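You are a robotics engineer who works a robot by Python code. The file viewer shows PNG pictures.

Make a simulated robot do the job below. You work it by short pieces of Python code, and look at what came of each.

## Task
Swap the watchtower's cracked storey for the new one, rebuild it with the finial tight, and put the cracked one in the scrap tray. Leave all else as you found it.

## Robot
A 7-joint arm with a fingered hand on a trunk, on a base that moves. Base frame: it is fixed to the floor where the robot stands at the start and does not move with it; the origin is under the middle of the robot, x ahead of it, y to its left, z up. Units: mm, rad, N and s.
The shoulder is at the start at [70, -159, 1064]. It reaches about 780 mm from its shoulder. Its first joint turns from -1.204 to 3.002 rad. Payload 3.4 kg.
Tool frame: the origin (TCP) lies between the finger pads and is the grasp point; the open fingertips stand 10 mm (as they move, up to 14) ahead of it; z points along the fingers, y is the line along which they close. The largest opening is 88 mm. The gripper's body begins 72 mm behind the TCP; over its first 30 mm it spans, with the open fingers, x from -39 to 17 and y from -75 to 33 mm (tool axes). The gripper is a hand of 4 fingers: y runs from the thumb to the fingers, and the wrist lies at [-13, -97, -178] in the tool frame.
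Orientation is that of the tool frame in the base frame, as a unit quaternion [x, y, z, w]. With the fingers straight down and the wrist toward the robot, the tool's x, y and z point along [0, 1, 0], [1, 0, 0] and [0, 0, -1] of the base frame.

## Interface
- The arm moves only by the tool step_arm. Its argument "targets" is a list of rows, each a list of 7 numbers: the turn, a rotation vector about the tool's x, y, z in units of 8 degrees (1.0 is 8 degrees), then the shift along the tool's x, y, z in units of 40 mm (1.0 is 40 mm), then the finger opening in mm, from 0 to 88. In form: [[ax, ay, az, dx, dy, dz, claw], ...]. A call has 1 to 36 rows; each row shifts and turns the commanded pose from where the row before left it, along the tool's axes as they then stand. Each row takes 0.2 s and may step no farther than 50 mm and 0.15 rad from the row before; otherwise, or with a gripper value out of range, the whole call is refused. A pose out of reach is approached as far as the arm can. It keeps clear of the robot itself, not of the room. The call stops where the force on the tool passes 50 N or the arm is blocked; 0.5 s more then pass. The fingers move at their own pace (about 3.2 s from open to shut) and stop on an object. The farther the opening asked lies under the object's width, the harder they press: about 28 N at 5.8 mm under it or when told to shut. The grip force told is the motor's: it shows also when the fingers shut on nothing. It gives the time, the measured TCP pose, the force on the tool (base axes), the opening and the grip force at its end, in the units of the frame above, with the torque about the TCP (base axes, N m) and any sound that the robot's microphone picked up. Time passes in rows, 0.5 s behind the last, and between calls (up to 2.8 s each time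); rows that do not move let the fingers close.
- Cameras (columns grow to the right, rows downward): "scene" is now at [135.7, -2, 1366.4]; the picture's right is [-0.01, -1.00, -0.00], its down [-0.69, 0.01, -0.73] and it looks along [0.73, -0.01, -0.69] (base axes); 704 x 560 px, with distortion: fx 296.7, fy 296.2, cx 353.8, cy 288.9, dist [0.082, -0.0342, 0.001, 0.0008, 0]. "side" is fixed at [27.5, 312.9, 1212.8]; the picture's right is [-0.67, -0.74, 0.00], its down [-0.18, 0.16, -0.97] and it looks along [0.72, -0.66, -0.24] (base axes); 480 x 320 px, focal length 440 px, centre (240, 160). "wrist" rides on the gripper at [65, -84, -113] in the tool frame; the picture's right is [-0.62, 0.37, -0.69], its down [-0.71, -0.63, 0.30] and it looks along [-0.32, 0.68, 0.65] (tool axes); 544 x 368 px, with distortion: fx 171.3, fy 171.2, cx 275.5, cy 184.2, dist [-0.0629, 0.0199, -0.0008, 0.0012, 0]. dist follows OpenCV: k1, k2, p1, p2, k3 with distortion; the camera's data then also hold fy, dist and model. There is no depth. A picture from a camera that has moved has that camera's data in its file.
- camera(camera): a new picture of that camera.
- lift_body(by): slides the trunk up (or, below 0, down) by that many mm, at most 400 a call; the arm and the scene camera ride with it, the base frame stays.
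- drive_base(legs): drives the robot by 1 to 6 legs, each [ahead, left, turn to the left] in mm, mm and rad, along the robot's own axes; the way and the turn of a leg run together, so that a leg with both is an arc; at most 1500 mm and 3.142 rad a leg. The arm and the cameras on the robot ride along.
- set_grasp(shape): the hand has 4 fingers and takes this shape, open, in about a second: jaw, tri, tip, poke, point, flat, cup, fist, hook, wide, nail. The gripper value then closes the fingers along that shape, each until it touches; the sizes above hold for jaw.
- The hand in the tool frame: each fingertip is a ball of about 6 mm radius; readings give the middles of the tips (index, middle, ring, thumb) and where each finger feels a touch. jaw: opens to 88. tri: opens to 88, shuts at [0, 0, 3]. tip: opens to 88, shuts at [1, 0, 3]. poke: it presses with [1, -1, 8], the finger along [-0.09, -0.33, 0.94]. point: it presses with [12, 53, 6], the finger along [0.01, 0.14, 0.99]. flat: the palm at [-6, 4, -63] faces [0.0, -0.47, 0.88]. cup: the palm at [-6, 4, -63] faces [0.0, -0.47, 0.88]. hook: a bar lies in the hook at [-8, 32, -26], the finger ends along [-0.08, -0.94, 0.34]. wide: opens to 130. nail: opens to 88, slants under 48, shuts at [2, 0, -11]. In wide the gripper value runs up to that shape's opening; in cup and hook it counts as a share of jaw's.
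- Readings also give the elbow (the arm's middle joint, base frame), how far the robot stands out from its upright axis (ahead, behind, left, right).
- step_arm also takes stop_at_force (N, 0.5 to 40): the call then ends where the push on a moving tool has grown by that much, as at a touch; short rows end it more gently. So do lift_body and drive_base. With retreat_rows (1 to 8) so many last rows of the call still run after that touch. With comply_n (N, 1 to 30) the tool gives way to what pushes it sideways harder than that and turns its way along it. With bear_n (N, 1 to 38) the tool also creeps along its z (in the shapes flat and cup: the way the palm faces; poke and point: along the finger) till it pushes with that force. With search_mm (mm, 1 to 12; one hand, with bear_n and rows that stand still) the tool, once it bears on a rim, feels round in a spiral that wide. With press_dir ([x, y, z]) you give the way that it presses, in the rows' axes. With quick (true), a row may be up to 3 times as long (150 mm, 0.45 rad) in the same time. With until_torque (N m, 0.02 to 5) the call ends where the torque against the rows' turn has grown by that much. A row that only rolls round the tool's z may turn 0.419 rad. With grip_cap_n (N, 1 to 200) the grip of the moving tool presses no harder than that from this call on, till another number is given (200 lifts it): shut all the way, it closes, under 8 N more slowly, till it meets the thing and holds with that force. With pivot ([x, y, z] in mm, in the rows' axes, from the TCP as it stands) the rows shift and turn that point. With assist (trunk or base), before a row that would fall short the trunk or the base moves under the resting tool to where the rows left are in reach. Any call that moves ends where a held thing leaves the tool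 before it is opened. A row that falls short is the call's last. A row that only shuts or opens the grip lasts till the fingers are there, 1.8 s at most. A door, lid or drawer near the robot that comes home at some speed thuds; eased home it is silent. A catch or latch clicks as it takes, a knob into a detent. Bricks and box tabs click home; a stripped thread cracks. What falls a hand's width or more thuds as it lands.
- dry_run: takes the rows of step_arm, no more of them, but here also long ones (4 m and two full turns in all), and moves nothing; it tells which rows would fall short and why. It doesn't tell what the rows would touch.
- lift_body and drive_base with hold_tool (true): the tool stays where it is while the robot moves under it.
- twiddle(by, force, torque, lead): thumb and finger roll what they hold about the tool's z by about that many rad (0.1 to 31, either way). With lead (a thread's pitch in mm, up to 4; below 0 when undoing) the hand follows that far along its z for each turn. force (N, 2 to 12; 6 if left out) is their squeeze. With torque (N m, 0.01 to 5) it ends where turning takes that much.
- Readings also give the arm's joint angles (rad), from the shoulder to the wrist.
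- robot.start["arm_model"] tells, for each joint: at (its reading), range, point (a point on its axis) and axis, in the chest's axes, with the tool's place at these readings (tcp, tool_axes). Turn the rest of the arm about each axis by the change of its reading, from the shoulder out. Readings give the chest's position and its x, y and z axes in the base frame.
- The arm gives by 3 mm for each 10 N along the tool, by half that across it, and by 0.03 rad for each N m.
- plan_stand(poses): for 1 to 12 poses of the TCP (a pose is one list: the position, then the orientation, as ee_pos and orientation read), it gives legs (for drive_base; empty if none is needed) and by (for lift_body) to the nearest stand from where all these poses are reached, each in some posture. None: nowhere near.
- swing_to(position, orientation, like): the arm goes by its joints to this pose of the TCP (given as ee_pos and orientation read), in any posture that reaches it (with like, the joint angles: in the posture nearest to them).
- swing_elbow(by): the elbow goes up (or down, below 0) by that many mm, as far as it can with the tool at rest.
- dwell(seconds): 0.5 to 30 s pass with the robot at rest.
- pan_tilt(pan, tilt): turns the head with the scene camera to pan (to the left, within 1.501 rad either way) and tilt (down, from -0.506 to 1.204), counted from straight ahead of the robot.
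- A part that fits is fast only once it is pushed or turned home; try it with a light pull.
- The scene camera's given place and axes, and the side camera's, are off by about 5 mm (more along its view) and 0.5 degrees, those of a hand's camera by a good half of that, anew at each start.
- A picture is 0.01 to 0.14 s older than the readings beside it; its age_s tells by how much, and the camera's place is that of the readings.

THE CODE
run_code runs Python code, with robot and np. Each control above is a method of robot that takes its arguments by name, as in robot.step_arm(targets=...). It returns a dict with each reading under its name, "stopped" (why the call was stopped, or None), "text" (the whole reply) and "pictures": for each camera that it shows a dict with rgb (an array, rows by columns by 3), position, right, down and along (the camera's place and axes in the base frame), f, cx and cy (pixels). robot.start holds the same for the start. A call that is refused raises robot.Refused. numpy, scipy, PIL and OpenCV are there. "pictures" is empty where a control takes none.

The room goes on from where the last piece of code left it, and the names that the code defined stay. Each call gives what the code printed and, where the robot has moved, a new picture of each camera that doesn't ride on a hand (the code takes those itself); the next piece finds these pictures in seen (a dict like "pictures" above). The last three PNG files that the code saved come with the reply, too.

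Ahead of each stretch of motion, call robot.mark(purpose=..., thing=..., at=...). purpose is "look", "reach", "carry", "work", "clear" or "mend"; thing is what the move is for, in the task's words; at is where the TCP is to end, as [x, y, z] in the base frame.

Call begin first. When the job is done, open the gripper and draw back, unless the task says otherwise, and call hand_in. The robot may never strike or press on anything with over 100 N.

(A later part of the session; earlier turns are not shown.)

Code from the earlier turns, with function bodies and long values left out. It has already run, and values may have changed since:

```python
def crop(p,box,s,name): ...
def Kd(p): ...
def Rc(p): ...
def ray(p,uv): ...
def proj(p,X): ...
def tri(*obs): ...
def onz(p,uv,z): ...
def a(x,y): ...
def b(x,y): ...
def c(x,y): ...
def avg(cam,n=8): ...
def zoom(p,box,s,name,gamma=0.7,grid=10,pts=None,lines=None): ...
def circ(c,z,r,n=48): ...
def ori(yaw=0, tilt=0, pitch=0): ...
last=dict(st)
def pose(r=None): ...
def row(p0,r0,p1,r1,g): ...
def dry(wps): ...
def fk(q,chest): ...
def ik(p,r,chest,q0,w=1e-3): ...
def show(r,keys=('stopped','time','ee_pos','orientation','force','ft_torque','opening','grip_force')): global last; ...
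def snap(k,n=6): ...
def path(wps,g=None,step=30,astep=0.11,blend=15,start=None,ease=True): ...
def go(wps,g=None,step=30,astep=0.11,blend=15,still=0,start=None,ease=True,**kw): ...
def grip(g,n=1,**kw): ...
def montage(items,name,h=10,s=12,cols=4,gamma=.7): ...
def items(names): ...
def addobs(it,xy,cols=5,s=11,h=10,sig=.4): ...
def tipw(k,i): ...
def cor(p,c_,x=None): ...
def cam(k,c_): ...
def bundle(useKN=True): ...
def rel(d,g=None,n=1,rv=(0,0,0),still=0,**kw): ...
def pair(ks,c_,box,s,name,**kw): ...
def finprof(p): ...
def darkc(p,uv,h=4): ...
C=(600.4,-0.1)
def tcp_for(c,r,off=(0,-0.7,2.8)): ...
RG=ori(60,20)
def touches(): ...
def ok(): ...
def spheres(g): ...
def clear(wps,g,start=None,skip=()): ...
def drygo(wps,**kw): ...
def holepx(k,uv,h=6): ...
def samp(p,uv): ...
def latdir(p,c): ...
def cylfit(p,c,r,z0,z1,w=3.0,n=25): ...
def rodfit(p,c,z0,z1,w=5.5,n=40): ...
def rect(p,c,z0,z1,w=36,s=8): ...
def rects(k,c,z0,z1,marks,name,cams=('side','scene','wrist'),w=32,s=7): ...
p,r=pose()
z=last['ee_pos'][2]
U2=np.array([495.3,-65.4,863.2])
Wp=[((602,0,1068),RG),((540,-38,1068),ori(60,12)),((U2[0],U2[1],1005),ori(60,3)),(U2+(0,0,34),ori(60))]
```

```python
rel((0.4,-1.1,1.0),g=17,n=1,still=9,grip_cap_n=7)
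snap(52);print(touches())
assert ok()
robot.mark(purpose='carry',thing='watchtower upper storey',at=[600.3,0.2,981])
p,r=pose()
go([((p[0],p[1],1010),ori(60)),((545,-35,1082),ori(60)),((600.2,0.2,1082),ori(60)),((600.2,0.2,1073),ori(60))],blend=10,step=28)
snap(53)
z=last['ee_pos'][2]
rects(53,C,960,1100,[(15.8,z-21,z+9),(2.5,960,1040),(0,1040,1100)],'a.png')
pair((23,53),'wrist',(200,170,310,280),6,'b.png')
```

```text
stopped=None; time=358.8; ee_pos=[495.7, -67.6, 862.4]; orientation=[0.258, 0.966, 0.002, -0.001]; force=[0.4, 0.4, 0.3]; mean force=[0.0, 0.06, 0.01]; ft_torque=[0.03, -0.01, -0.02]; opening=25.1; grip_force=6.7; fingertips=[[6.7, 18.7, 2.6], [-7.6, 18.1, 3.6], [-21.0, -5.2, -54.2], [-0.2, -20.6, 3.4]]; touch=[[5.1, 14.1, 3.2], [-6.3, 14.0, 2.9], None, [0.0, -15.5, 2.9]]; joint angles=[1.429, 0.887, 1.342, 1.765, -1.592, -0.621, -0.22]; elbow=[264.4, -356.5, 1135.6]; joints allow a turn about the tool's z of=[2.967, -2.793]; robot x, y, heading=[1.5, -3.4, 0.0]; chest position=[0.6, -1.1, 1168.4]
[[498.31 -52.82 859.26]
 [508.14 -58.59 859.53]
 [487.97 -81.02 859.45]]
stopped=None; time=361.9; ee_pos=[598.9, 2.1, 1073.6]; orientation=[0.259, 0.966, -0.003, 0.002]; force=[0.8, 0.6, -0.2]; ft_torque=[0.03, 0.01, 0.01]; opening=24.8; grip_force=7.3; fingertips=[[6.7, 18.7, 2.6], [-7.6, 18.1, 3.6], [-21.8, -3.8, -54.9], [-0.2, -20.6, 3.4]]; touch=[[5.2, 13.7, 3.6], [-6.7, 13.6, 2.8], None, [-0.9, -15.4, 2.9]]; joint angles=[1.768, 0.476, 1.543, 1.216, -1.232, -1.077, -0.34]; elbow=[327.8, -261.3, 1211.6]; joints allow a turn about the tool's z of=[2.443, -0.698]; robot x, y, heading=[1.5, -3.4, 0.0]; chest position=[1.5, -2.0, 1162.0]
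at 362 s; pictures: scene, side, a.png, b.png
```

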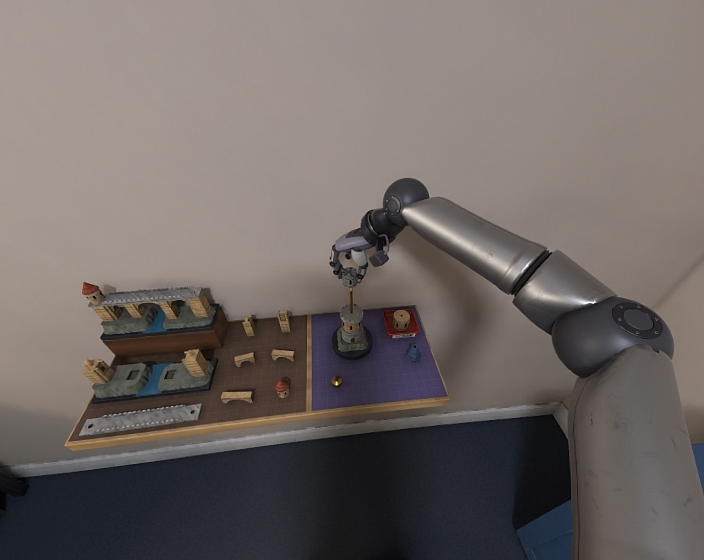

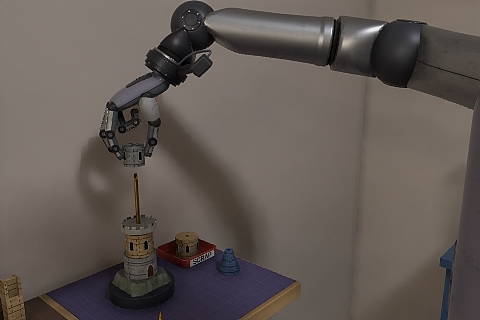

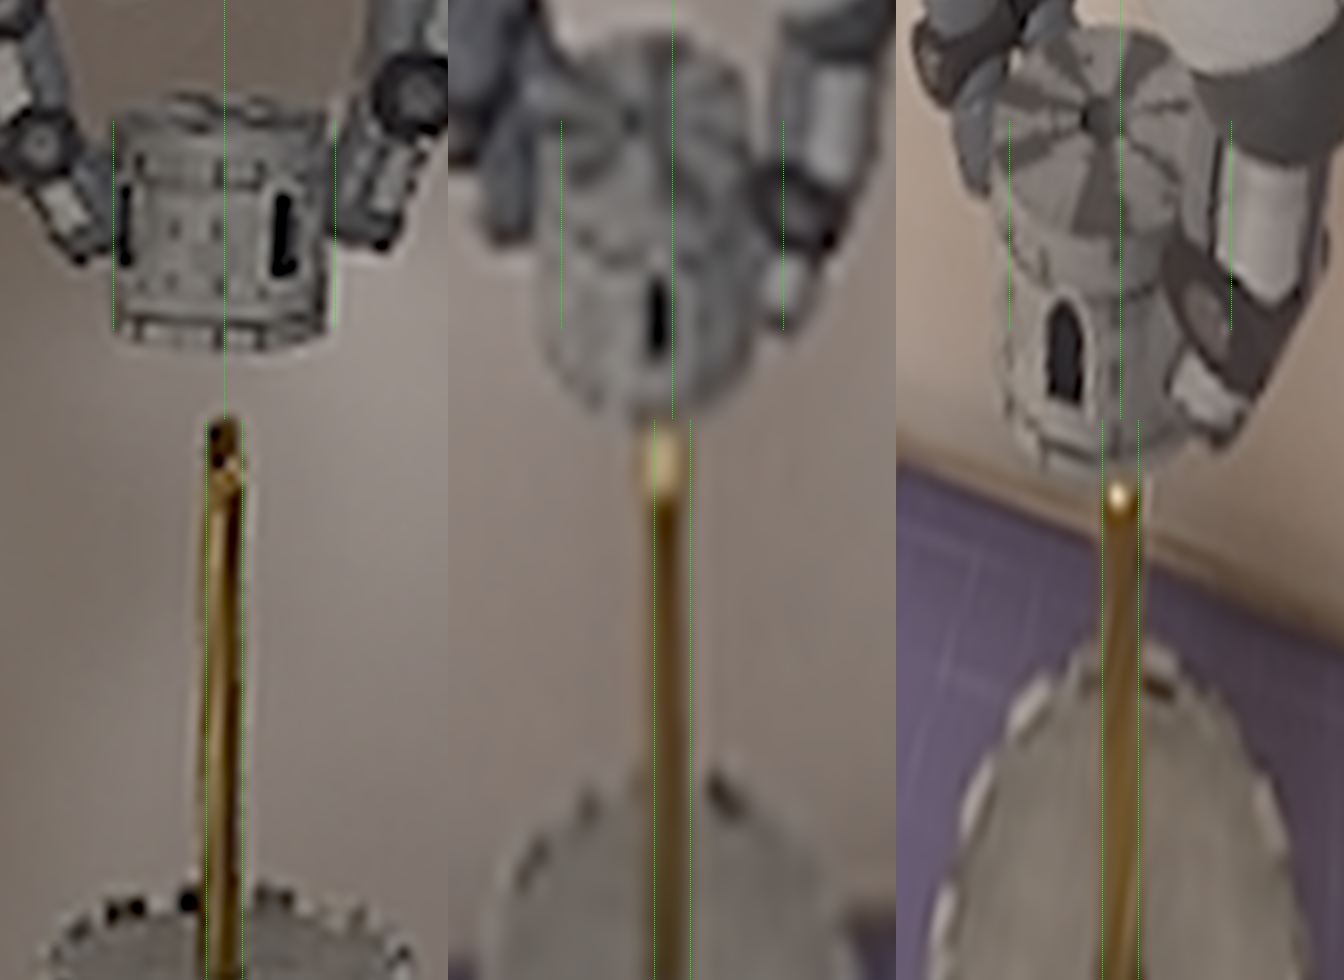

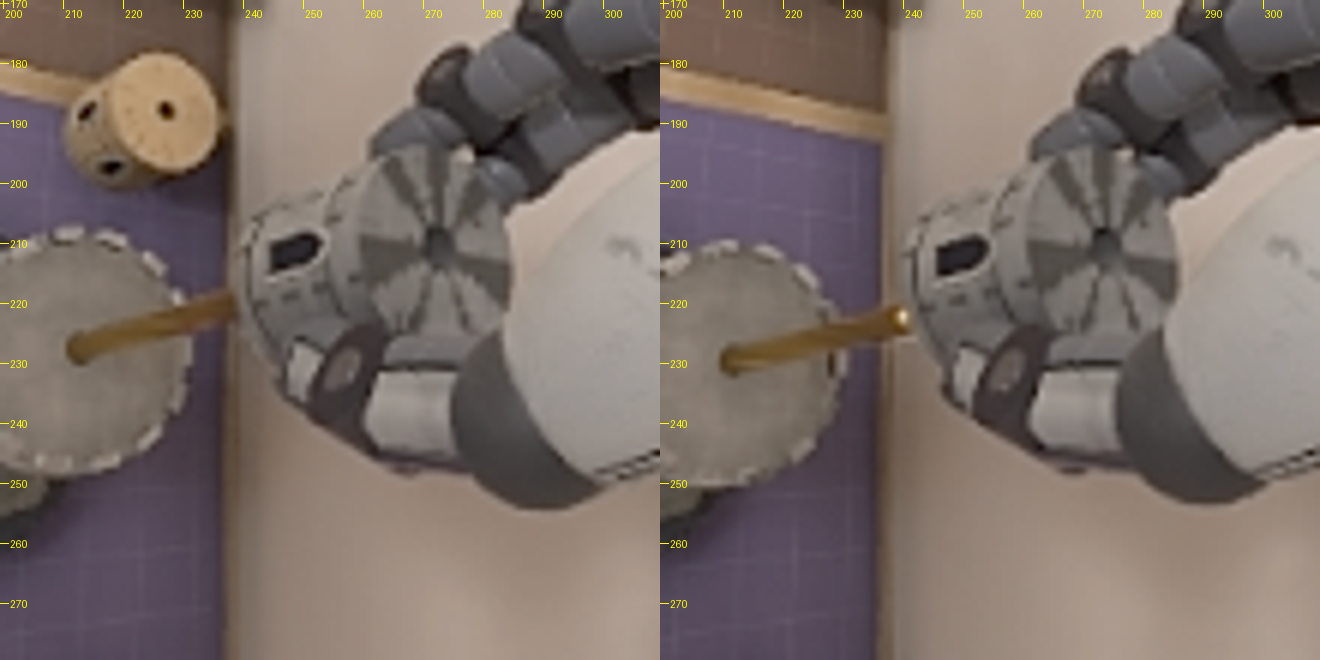

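```python
p,r=pose()
go([(p+(1.8,-1.5,-4),r),(p+(1.8,-1.6,-28),r)],step=2.8,blend=0,ease=False,stop_at_force=2.5)
snap(54)
z=last['ee_pos'][2]
rects(54,C,960,1080,[(15.3,z-20,z+10),(2.5,960,1020)],'a.png')
```

```text
stopped=None; time=364.7; ee_pos=[601.2, -0.4, 1046.0]; orientation=[0.259, 0.966, -0.002, 0.003]; force=[-1.1, -1.2, -0.8]; ft_torque=[-0.03, -0.01, 0.01]; opening=24.8; grip_force=7.4; fingertips=[[6.7, 18.7, 2.6], [-7.6, 18.1, 3.6], [-21.8, -3.8, -54.9], [-0.2, -20.6, 3.4]]; touch=[[5.2, 14.1, 3.2], [-5.6, 14.3, 2.7], None, [-0.1, -15.2, 3.5]]; joint angles=[1.716, 0.487, 1.541, 1.229, -1.262, -1.035, -0.354]; elbow=[328.4, -263.8, 1200.4]; joints allow a turn about the tool's z of=[2.443, -0.698]; robot x, y, heading=[1.5, -3.4, 0.0]; chest position=[2.0, -1.1, 1163.5]
at 365 s; pictures: scene, side, a.png
```

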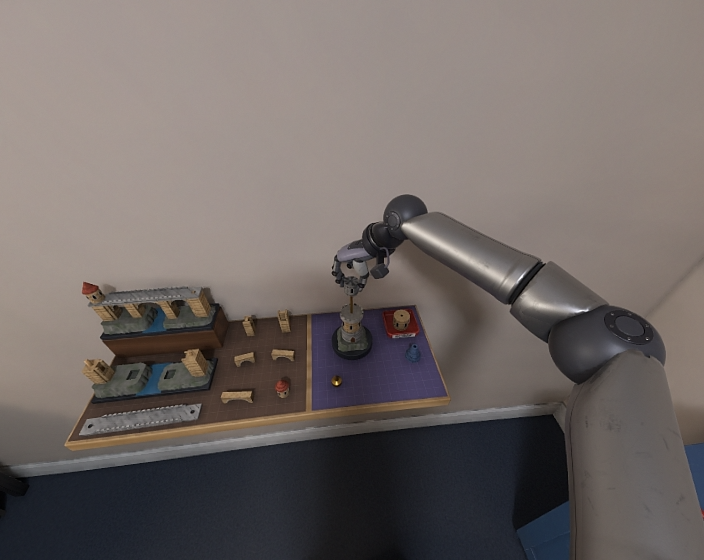

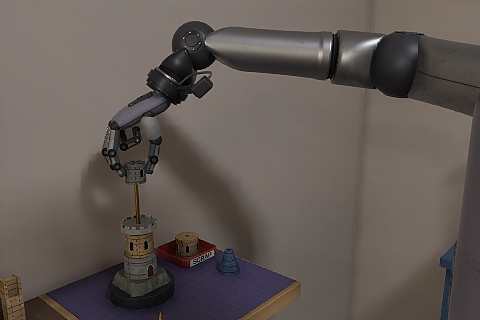

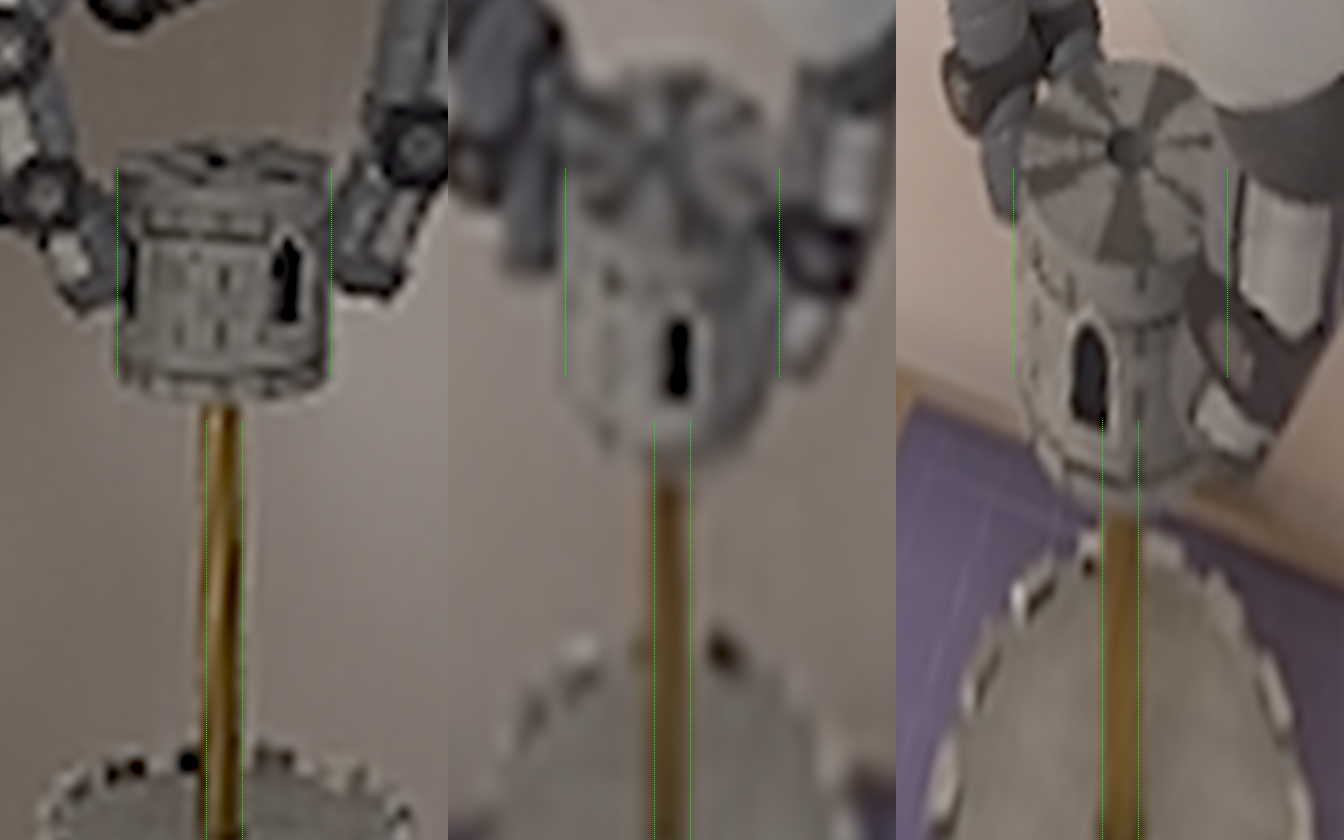

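```python
rel((-0.3,0.2,-57),n=10,stop_at_force=3.5)
if ok(): rel((0,0,-15),n=7,stop_at_force=2.5)
snap(55)
pair((21,55),'side',(100,165,175,300),7,'a.png')
if last['stopped'] and abs(last['ee_pos'][2]-980.3)<2.5:
    robot.mark(purpose='clear',thing='watchtower upper storey',at=[600.5,0,1066])
    grip(50)
    R2=np.array([560.8,-146.8,852.6])
    robot.mark(purpose='reach',thing='watchtower roof',at=[float(x) for x in R2])
    go([((600.5,0,1068),ori(60)),((585,-70,1068),ori(60)),((R2[0],R2[1],985),ori(60)),(R2+(0,0,30),ori(60))],g=52,blend=12,step=28)
    go([(R2,ori(60))],step=7,stop_at_force=3)
    snap(56)
    pair((18,56),'wrist',(215,170,310,270),7,'b.png')
    pair((18,56),'side',(190,215,265,290),8,'c.png')
```

```text
stopped=None; time=367.6; ee_pos=[601.3, -0.1, 988.5]; orientation=[0.259, 0.966, -0.002, 0.003]; force=[-0.3, 0.0, -0.4]; ft_torque=[-0.01, 0.03, -0.03]; opening=24.9; grip_force=6.7; fingertips=[[8.2, 18.0, 2.5], [-8.2, 17.7, 3.4], [-21.8, -3.8, -54.9], [1.4, -19.8, 3.1]]; touch=[[6.0, 14.8, 1.7], [-5.7, 13.7, 3.1], None, [0.3, -15.3, 2.5]]; joint angles=[1.627, 0.497, 1.501, 1.255, -1.302, -0.93, -0.367]; elbow=[328.8, -268.0, 1172.5]; joints allow a turn about the tool's z of=[2.443, -0.698]; robot x, y, heading=[1.5, -3.4, 0.0]; chest position=[1.3, -1.1, 1159.1]
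stopped=stopped in row 7: the force on the tool changed by as much as was asked; the commanded pose now lies on the row's line, as far along as the tool got; time=369.5; ee_pos=[600.2, 1.2, 980.6]; orientation=[0.259, 0.966, -0.003, 0.003]; force=[0.5, 0.9, 1.5]; ft_torque=[-0.04, -0.01, 0.03]; opening=24.9; grip_force=6.8; fingertips=[[6.8, 16.8, 3.3], [-8.2, 17.7, 3.4], [-21.8, -3.8, -54.9], [-0.9, -19.4, 2.3]]; touch=[[7.0, 13.9, 3.2], [-7.1, 13.9, 3.2], None, [-1.3, -14.9, 1.7]]; joint angles=[1.62, 0.499, 1.485, 1.262, -1.304, -0.911, -0.365]; elbow=[328.0, -267.4, 1173.4]; joints allow a turn about the tool's z of=[2.443, -0.698]; robot x, y, heading=[1.5, -3.4, 0.0]; chest position=[1.2, -1.1, 1159.2]; stopped in row 7=the force on the tool changed by as much as was asked; the commanded pose now lies on the row's line, as far along as the tool got
stopped=None; time=370.9; ee_pos=[600.3, 1.3, 980.3]; orientation=[0.259, 0.966, -0.002, 0.003]; force=[0.1, -0.2, -0.4]; mean force=[-0.24, 0.12, 0.25]; ft_torque=[0.02, 0.01, -0.02]; opening=49.7; grip_force=0.1; fingertips=[[7.8, 30.7, 3.0], [-7.2, 31.5, 2.8], [-21.1, -6.1, -46.8], [0.4, -31.5, 3.4]]; joint angles=[1.62, 0.499, 1.485, 1.262, -1.304, -0.909, -0.367]; elbow=[328.0, -267.4, 1173.4]; joints allow a turn about the tool's z of=[2.443, -0.698]; robot x, y, heading=[1.5, -3.4, 0.0]; chest position=[1.3, -1.1, 1159.3]
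stopped=None; time=374.6; ee_pos=[560.5, -147.9, 882.5]; orientation=[0.259, 0.966, -0.001, 0.0]; force=[0.3, 1.3, -0.1]; ft_torque=[-0.01, -0.02, 0.03]; opening=51.7; grip_force=0.1; fingertips=[[7.7, 32.7, 2.6], [-6.5, 32.2, 3.3], [-21.1, -6.1, -46.8], [-0.4, -33.2, 2.9]]; joint angles=[1.41, 0.894, 1.482, 1.421, -1.227, -0.808, -0.714]; elbow=[265.4, -355.4, 1128.9]; joints allow a turn about the tool's z of=[3.491, -1.222]; robot x, y, heading=[1.5, -3.4, 0.0]; chest position=[0.7, -1.3, 1162.1]
stopped=None; time=376.5; ee_pos=[561.0, -146.4, 852.6]; orientation=[0.259, 0.966, -0.001, 0.0]; force=[0.7, 0.3, 0.8]; ft_torque=[-0.01, 0.0, 0.01]; opening=51.7; grip_force=0.0; fingertips=[[7.7, 32.7, 2.6], [-6.5, 32.2, 3.3], [-21.1, -6.1, -46.8], [-0.4, -33.2, 2.9]]; joint angles=[1.361, 0.864, 1.461, 1.381, -1.216, -0.75, -0.756]; elbow=[268.9, -353.0, 1117.3]; joints allow a turn about the tool's z of=[0.349, -1.047]; robot x, y, heading=[1.5, -3.4, 0.0]; chest position=[0.8, -1.3, 1162.1]
at 377 s; pictures: scene, side, a.png, b.png, c.png
```

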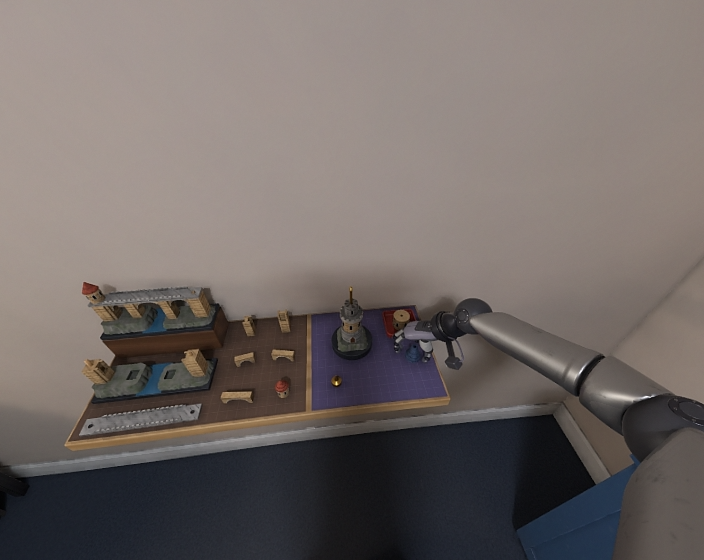

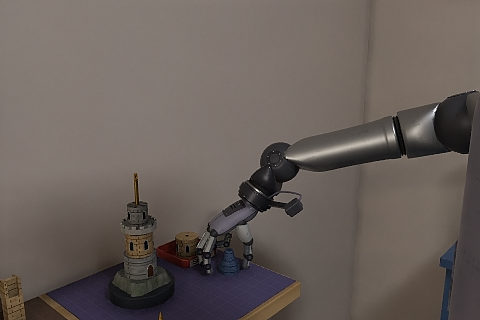

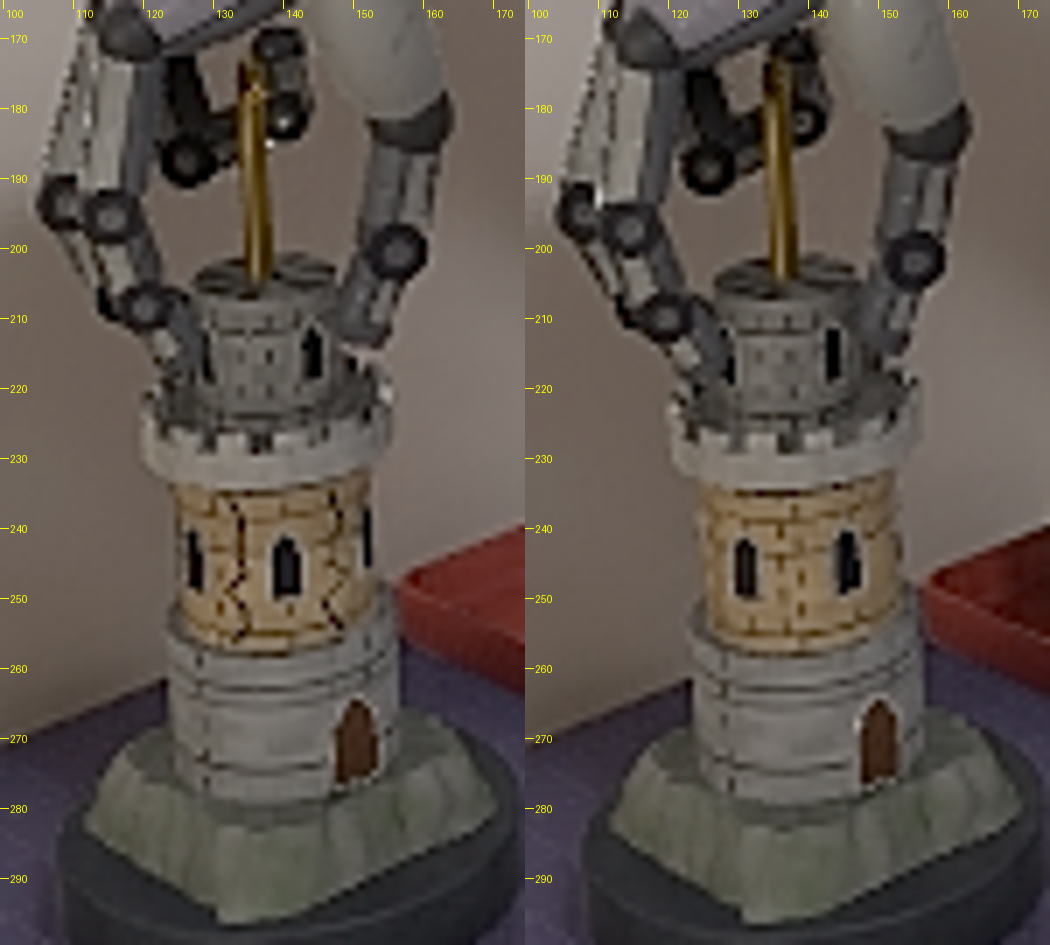

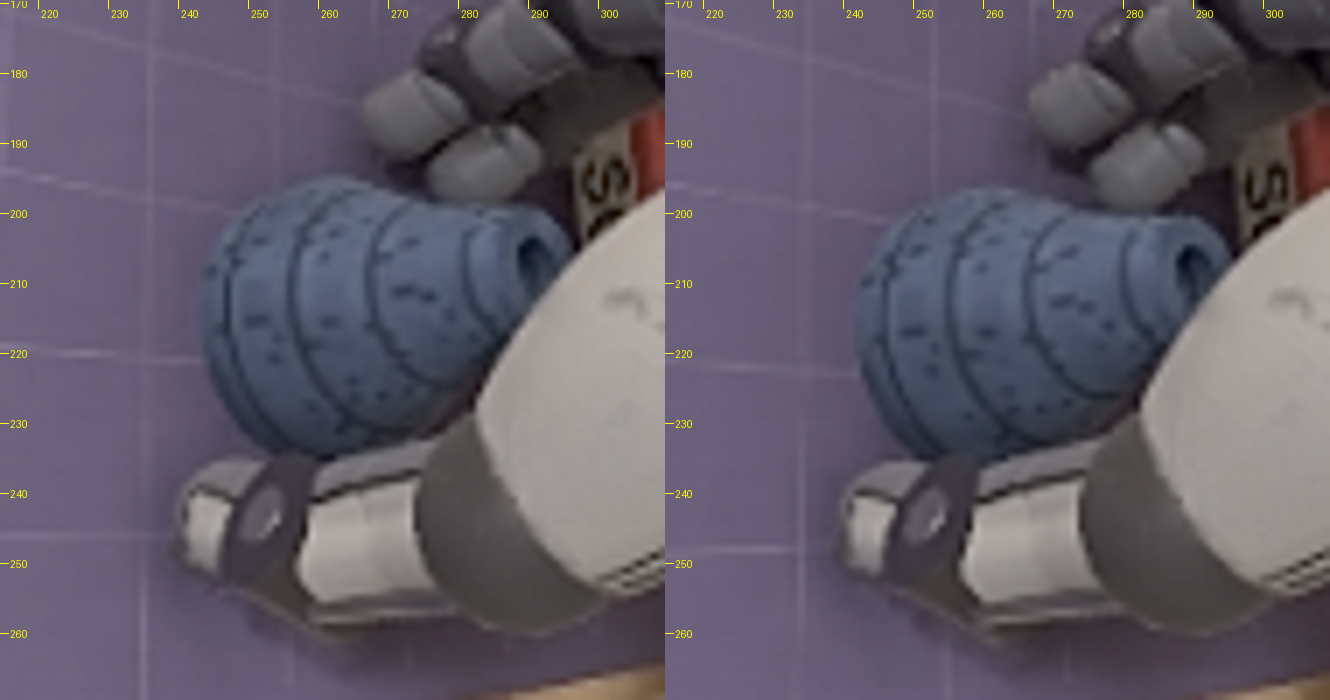

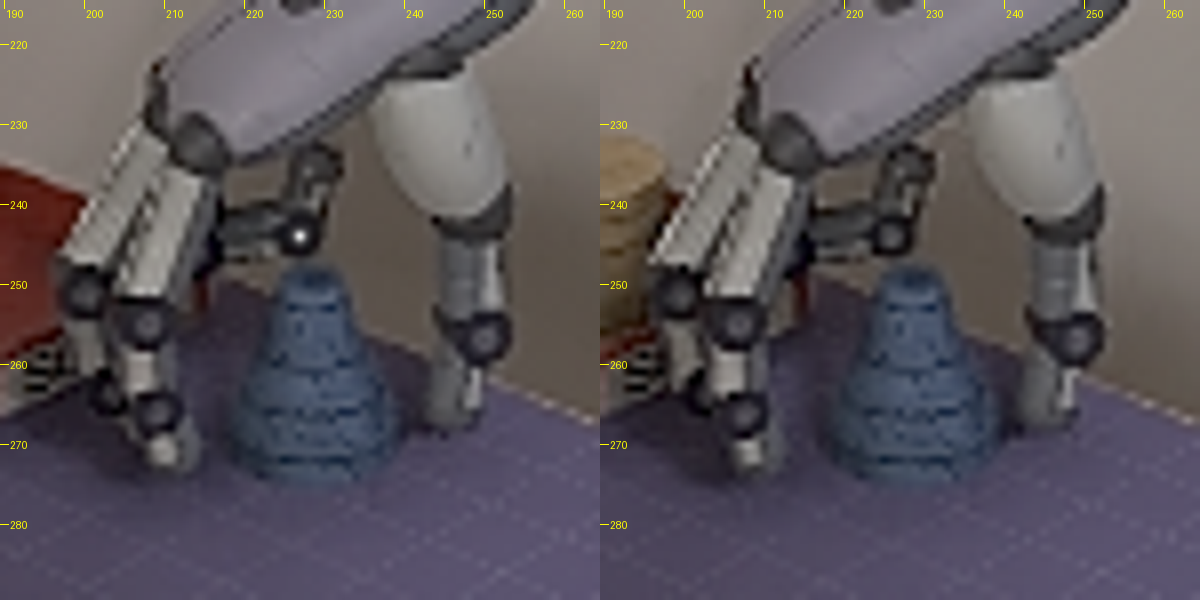

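```python
rel((-1.0,-1.2,0),g=22,n=1,still=9,grip_cap_n=6)
snap(57);print(touches())
assert ok()
robot.mark(purpose='carry',thing='watchtower roof',at=[600.5,0.3,1000])
p,r=pose()
go([((p[0],p[1],990),ori(60)),((585,-70,1072),ori(60)),((600.6,0.3,1072),ori(60)),((600.6,0.3,1063),ori(60))],blend=10,step=28)
snap(58)
z=last['ee_pos'][2]
rects(58,C,985,1105,[(18.3,z-8,z+2),(2.5,985,1040),(0,1040,1105)],'a.png')
pair((16,58),'wrist',(200,170,310,280),6,'b.png')
```

```text
stopped=None; time=378.6; ee_pos=[560.8, -148.0, 852.3]; orientation=[0.259, 0.966, -0.001, 0.0]; force=[0.0, -0.1, -0.2]; mean force=[0.08, 0.11, -0.07]; ft_torque=[0.0, -0.01, 0.01]; opening=30.7; grip_force=6.0; fingertips=[[8.1, 21.6, 3.6], [-7.0, 20.8, 3.2], [-21.2, -5.4, -54.4], [-0.1, -23.7, 1.9]]; touch=[[5.8, 17.0, 2.8], [-6.4, 17.5, 2.6], None, [-0.1, -18.1, 2.2]]; joint angles=[1.36, 0.867, 1.461, 1.382, -1.215, -0.75, -0.757]; elbow=[266.7, -353.2, 1118.3]; joints allow a turn about the tool's z of=[0.349, -1.047]; robot x, y, heading=[1.5, -3.4, 0.0]; chest position=[0.7, -1.3, 1162.1]
[[ 564.28 -130.38  849.46]
 [ 575.09 -136.05  849.67]
 [ 551.83 -163.73  850.14]]
stopped=None; time=381.8; ee_pos=[601.5, 1.4, 1062.7]; orientation=[0.259, 0.966, 0.003, 0.0]; force=[-0.1, 0.4, 0.1]; ft_torque=[0.03, -0.03, 0.01]; opening=30.6; grip_force=6.2; fingertips=[[8.1, 21.6, 3.6], [-7.0, 20.8, 3.2], [-20.2, -3.4, -54.8], [-0.1, -23.7, 1.9]]; touch=[[6.4, 16.9, 2.8], [-6.0, 17.3, 2.6], None, [0.3, -18.9, 3.3]]; joint angles=[1.751, 0.48, 1.543, 1.208, -1.223, -1.061, -0.36]; elbow=[326.8, -263.8, 1209.4]; joints allow a turn about the tool's z of=[2.443, -0.698]; robot x, y, heading=[1.5, -3.4, 0.0]; chest position=[0.9, -1.3, 1160.8]
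at 382 s; pictures: scene, side, a.png, b.png
```

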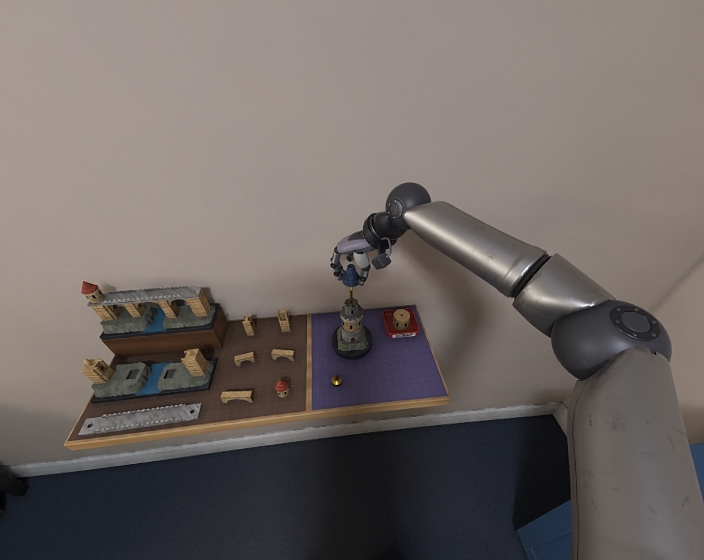

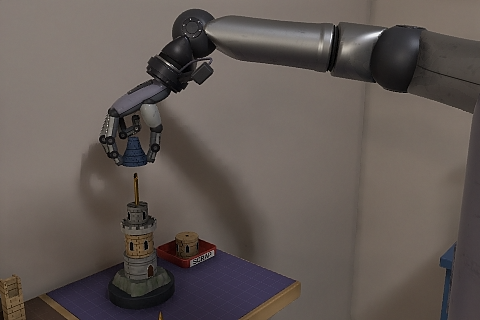

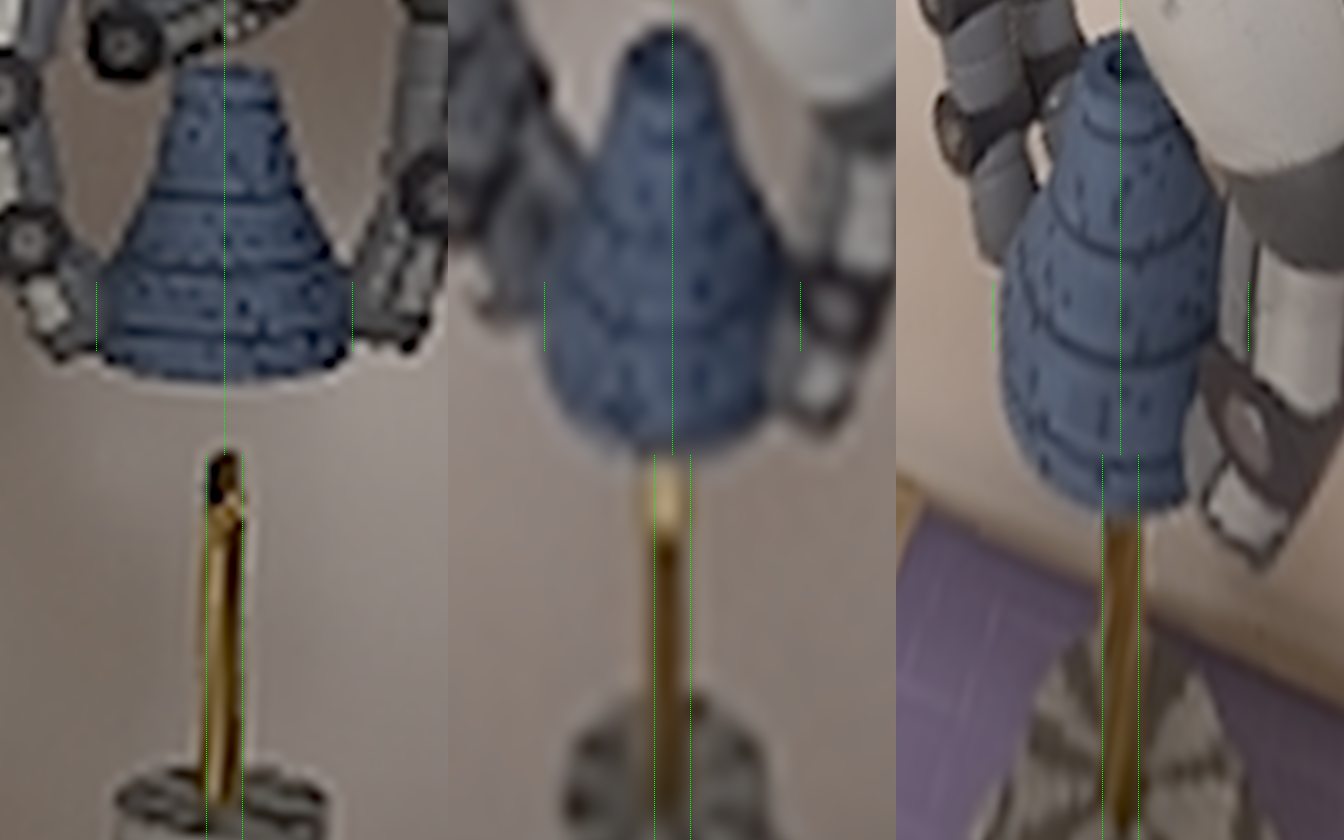

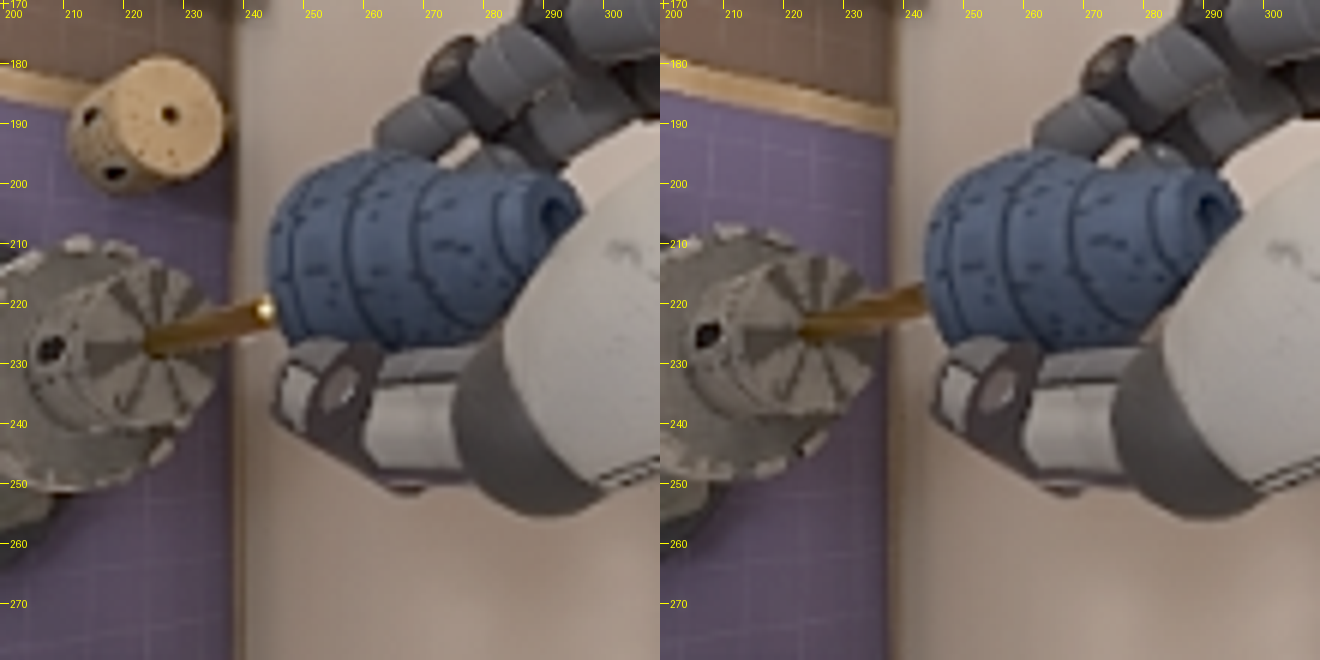

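```python
p,r=pose()
go([(p+(0.1,0.7,-4),r),(p+(0.1,0.7,-28),r)],step=2.8,blend=0,ease=False,stop_at_force=2.5)
if ok(): rel((-0.3,-0.3,-26),n=5,stop_at_force=3)
if ok(): rel((0,0,-15),n=7,stop_at_force=2.5)
snap(59)
pair((15,59),'side',(100,155,175,300),7,'a.png')
pair((15,59),'wrist',(200,170,310,280),6,'b.png')
```

```text
stopped=None; time=384.5; ee_pos=[600.4, 1.7, 1035.0]; orientation=[0.259, 0.966, 0.004, 0.0]; force=[0.3, -0.9, -0.6]; ft_torque=[0.0, 0.01, 0.02]; opening=31.1; grip_force=5.4; fingertips=[[8.1, 21.6, 3.6], [-7.0, 20.8, 3.2], [-20.2, -3.4, -54.8], [-0.4, -22.9, 1.9]]; touch=[[6.7, 17.1, 3.4], [-6.1, 17.0, 2.3], None, [0.5, -18.0, 2.4]]; joint angles=[1.714, 0.497, 1.51, 1.244, -1.239, -0.998, -0.358]; elbow=[327.0, -265.6, 1194.2]; joints allow a turn about the tool's z of=[2.443, -0.698]; robot x, y, heading=[1.5, -3.4, 0.0]; chest position=[0.9, -1.3, 1160.8]
stopped=None; time=386.2; ee_pos=[598.8, 0.4, 1009.2]; orientation=[0.259, 0.966, 0.004, 0.0]; force=[-0.1, 0.4, -0.3]; ft_torque=[0.03, 0.02, -0.02]; opening=32.1; grip_force=5.6; fingertips=[[7.9, 21.5, 3.0], [-7.0, 20.8, 3.2], [-20.2, -3.4, -54.8], [-0.4, -22.9, 1.9]]; touch=[[6.4, 16.0, 3.1], [-6.6, 16.7, 3.0], None, [-0.2, -18.3, 2.2]]; joint angles=[1.669, 0.504, 1.504, 1.26, -1.267, -0.958, -0.361]; elbow=[332.4, -269.7, 1183.6]; joints allow a turn about the tool's z of=[2.443, -0.698]; robot x, y, heading=[1.5, -3.4, 0.0]; chest position=[1.5, -0.6, 1160.2]
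stopped=stopped in row 7: the force on the tool changed by as much as was asked; the commanded pose now lies on the row's line, as far along as the tool got; time=388.2; ee_pos=[599.7, 0.2, 999.1]; orientation=[0.259, 0.966, 0.002, 0.0]; force=[0.2, 0.0, 1.2]; ft_torque=[0.0, -0.01, -0.01]; opening=32.0; grip_force=6.3; fingertips=[[7.9, 21.5, 3.0], [-7.0, 20.8, 3.2], [-20.2, -3.4, -54.8], [-0.5, -23.2, 2.9]]; touch=[[5.9, 17.4, 3.0], [-5.3, 16.9, 3.4], None, [0.4, -17.8, 2.3]]; joint angles=[1.656, 0.503, 1.491, 1.26, -1.267, -0.939, -0.368]; elbow=[325.0, -270.3, 1182.3]; joints allow a turn about the tool's z of=[2.443, -0.698]; robot x, y, heading=[1.5, -3.4, 0.0]; chest position=[1.4, -0.6, 1160.2]; stopped in row 7=the force on the tool changed by as much as was asked; the commanded pose now lies on the row's line, as far along as the tool got
at 389 s; pictures: scene, side, a.png, b.png
```

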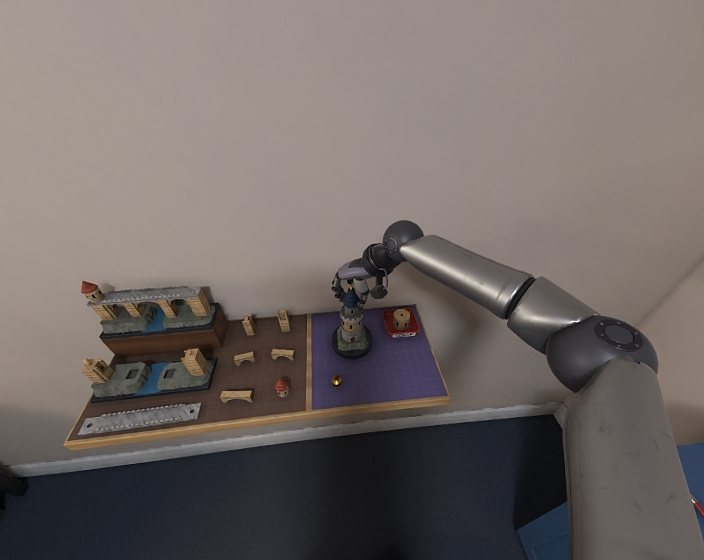

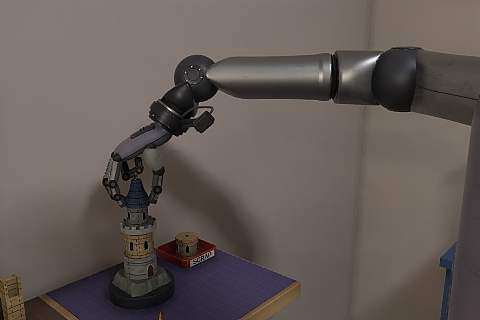

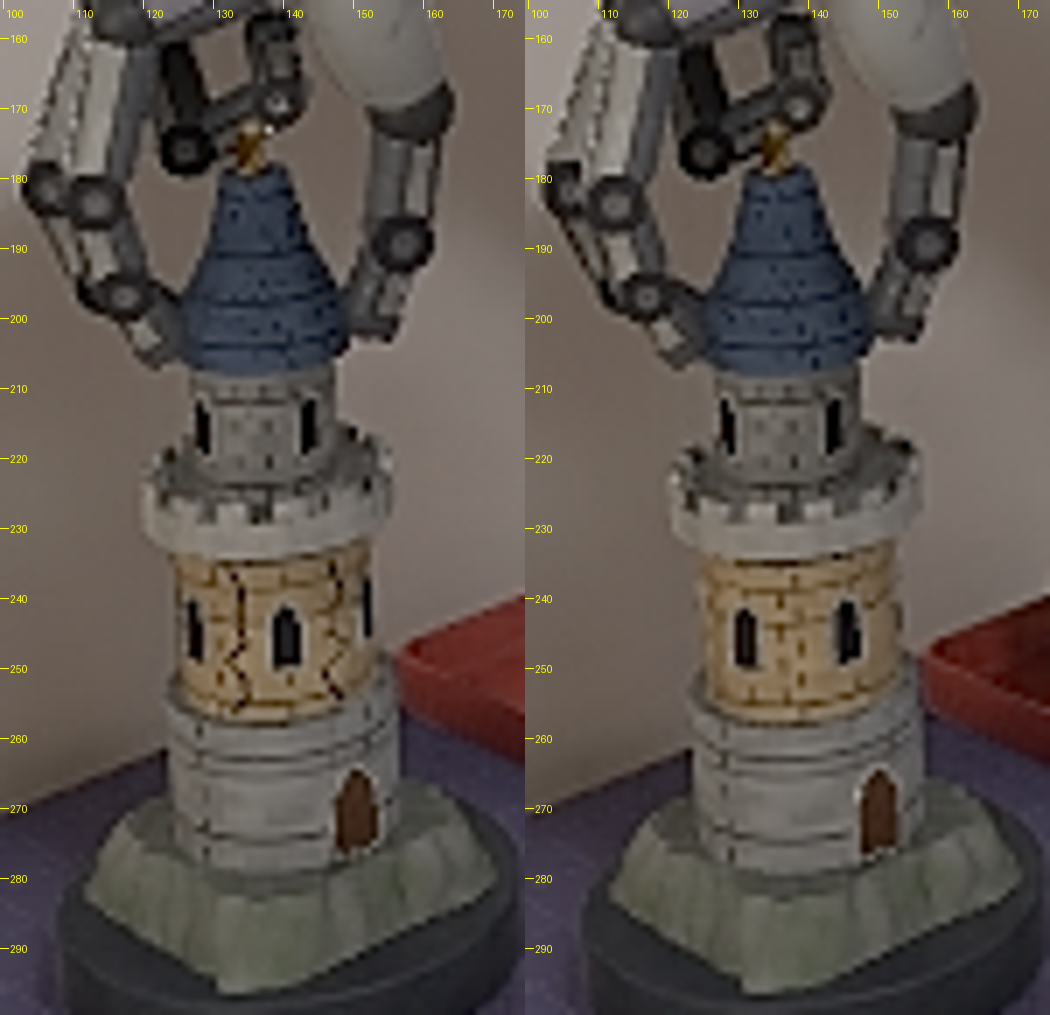

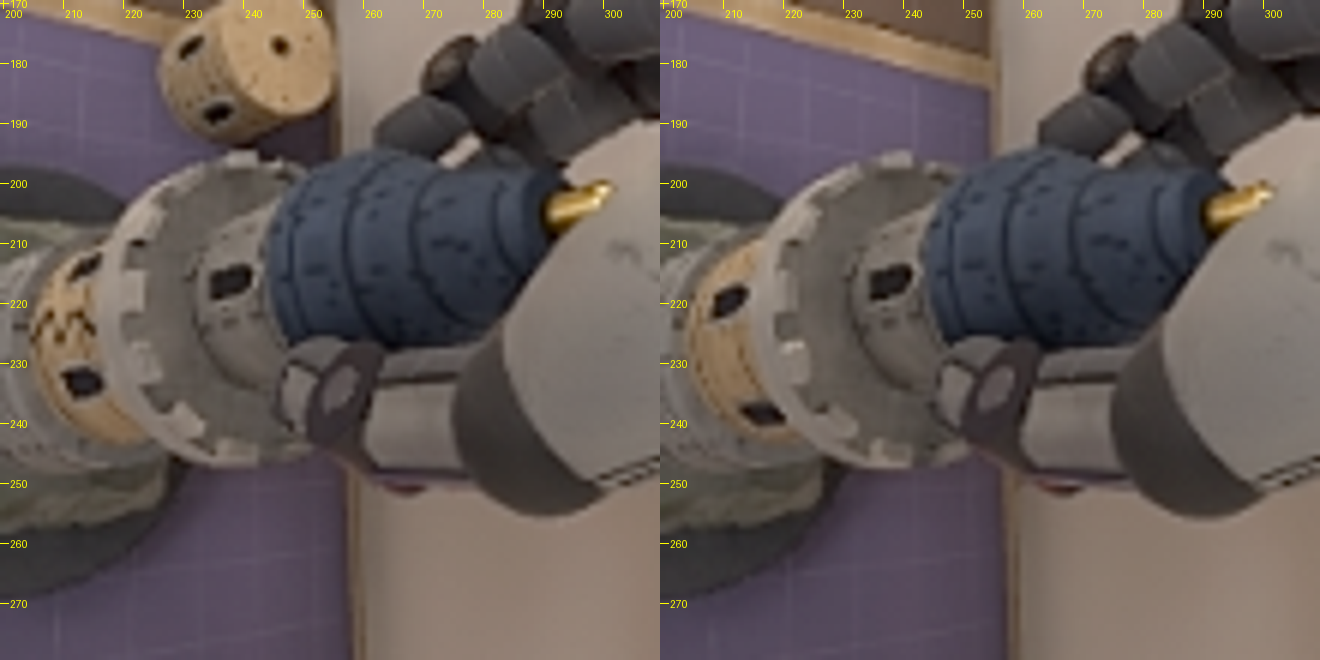

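```python
robot.mark(purpose='clear',thing='watchtower roof',at=[600,0,1066])
grip(54)
F2=np.array([489.3,36,852.4])
robot.mark(purpose='reach',thing='finial',at=[float(x) for x in F2])
go([((600,0.3,1068),ori(60)),((530,24,1068),ori(60)),((F2[0],F2[1],1005),ori(60)),(F2+(0,0,45),ori(60))],blend=12,step=28)
show(robot.set_grasp(shape='tip'))
snap(60)
go([(F2+(0,0,20),ori(60)),(F2,ori(60))],g=36,step=7,blend=2,stop_at_force=3)
snap(61)
pair((11,61),'wrist',(225,175,305,260),8,'b.png')
```

```text
stopped=None; time=389.8; ee_pos=[599.6, 0.2, 998.9]; orientation=[0.258, 0.966, 0.004, 0.0]; force=[0.1, 0.3, -0.1]; mean force=[0.08, -0.02, 0.63]; ft_torque=[0.0, 0.01, 0.01]; opening=53.5; grip_force=0.0; fingertips=[[8.2, 31.8, 2.6], [-7.6, 31.6, 2.9], [-21.1, -5.9, -47.8], [0.7, -33.5, 3.6]]; joint angles=[1.656, 0.504, 1.491, 1.26, -1.267, -0.937, -0.368]; elbow=[328.3, -267.6, 1178.1]; joints allow a turn about the tool's z of=[2.443, -0.698]; robot x, y, heading=[1.5, -3.4, 0.0]; chest position=[1.4, -0.7, 1160.2]
stopped=None; time=393.1; ee_pos=[489.9, 38.4, 897.3]; orientation=[0.258, 0.966, -0.002, -0.001]; force=[-0.7, 0.7, 0.1]; ft_torque=[0.03, 0.02, -0.01]; opening=53.7; grip_force=0.0; fingertips=[[8.2, 31.8, 2.6], [-7.6, 31.6, 2.9], [-20.8, -5.6, -47.1], [0.7, -33.5, 3.6]]; joint angles=[1.606, 0.611, 1.264, 1.775, -1.721, -0.646, 0.187]; elbow=[313.6, -294.3, 1160.2]; joints allow a turn about the tool's z of=[2.967, -2.793]; robot x, y, heading=[1.5, -3.4, 0.0]; chest position=[1.2, -0.7, 1160.4]
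stopped=None; time=394.0; ee_pos=[489.9, 38.2, 897.6]; orientation=[0.258, 0.966, -0.002, 0.0]; force=[-0.3, 0.4, -0.1]; ft_torque=[-0.01, -0.05, 0.03]; opening=81.7; grip_force=0.0; fingertips=[[1.0, 49.7, 1.6], [-7.3, -2.7, -38.7], [-20.8, -5.6, -47.1], [0.7, -49.0, 1.5]]; joint angles=[1.606, 0.613, 1.264, 1.777, -1.721, -0.646, 0.187]; elbow=[313.6, -294.3, 1160.2]; robot x, y, heading=[1.5, -3.4, 0.0]; chest position=[1.1, -0.7, 1160.5]
stopped=None; time=398.8; ee_pos=[489.6, 32.7, 852.0]; orientation=[0.258, 0.966, -0.002, 0.0]; force=[-0.8, -0.5, -0.8]; ft_torque=[0.01, 0.01, 0.01]; opening=35.4; grip_force=0.0; fingertips=[[0.5, 23.9, 3.0], [-6.6, -3.0, -39.3], [-20.7, -5.8, -45.6], [0.5, -23.9, 2.0]]; joint angles=[1.536, 0.592, 1.203, 1.728, -1.796, -0.557, 0.201]; elbow=[316.7, -294.5, 1143.9]; joints allow a turn about the tool's z of=[3.142, 0.0]; robot x, y, heading=[1.5, -3.4, 0.0]; chest position=[1.2, -0.6, 1160.5]
at 399 s; pictures: scene, side, b.png
```

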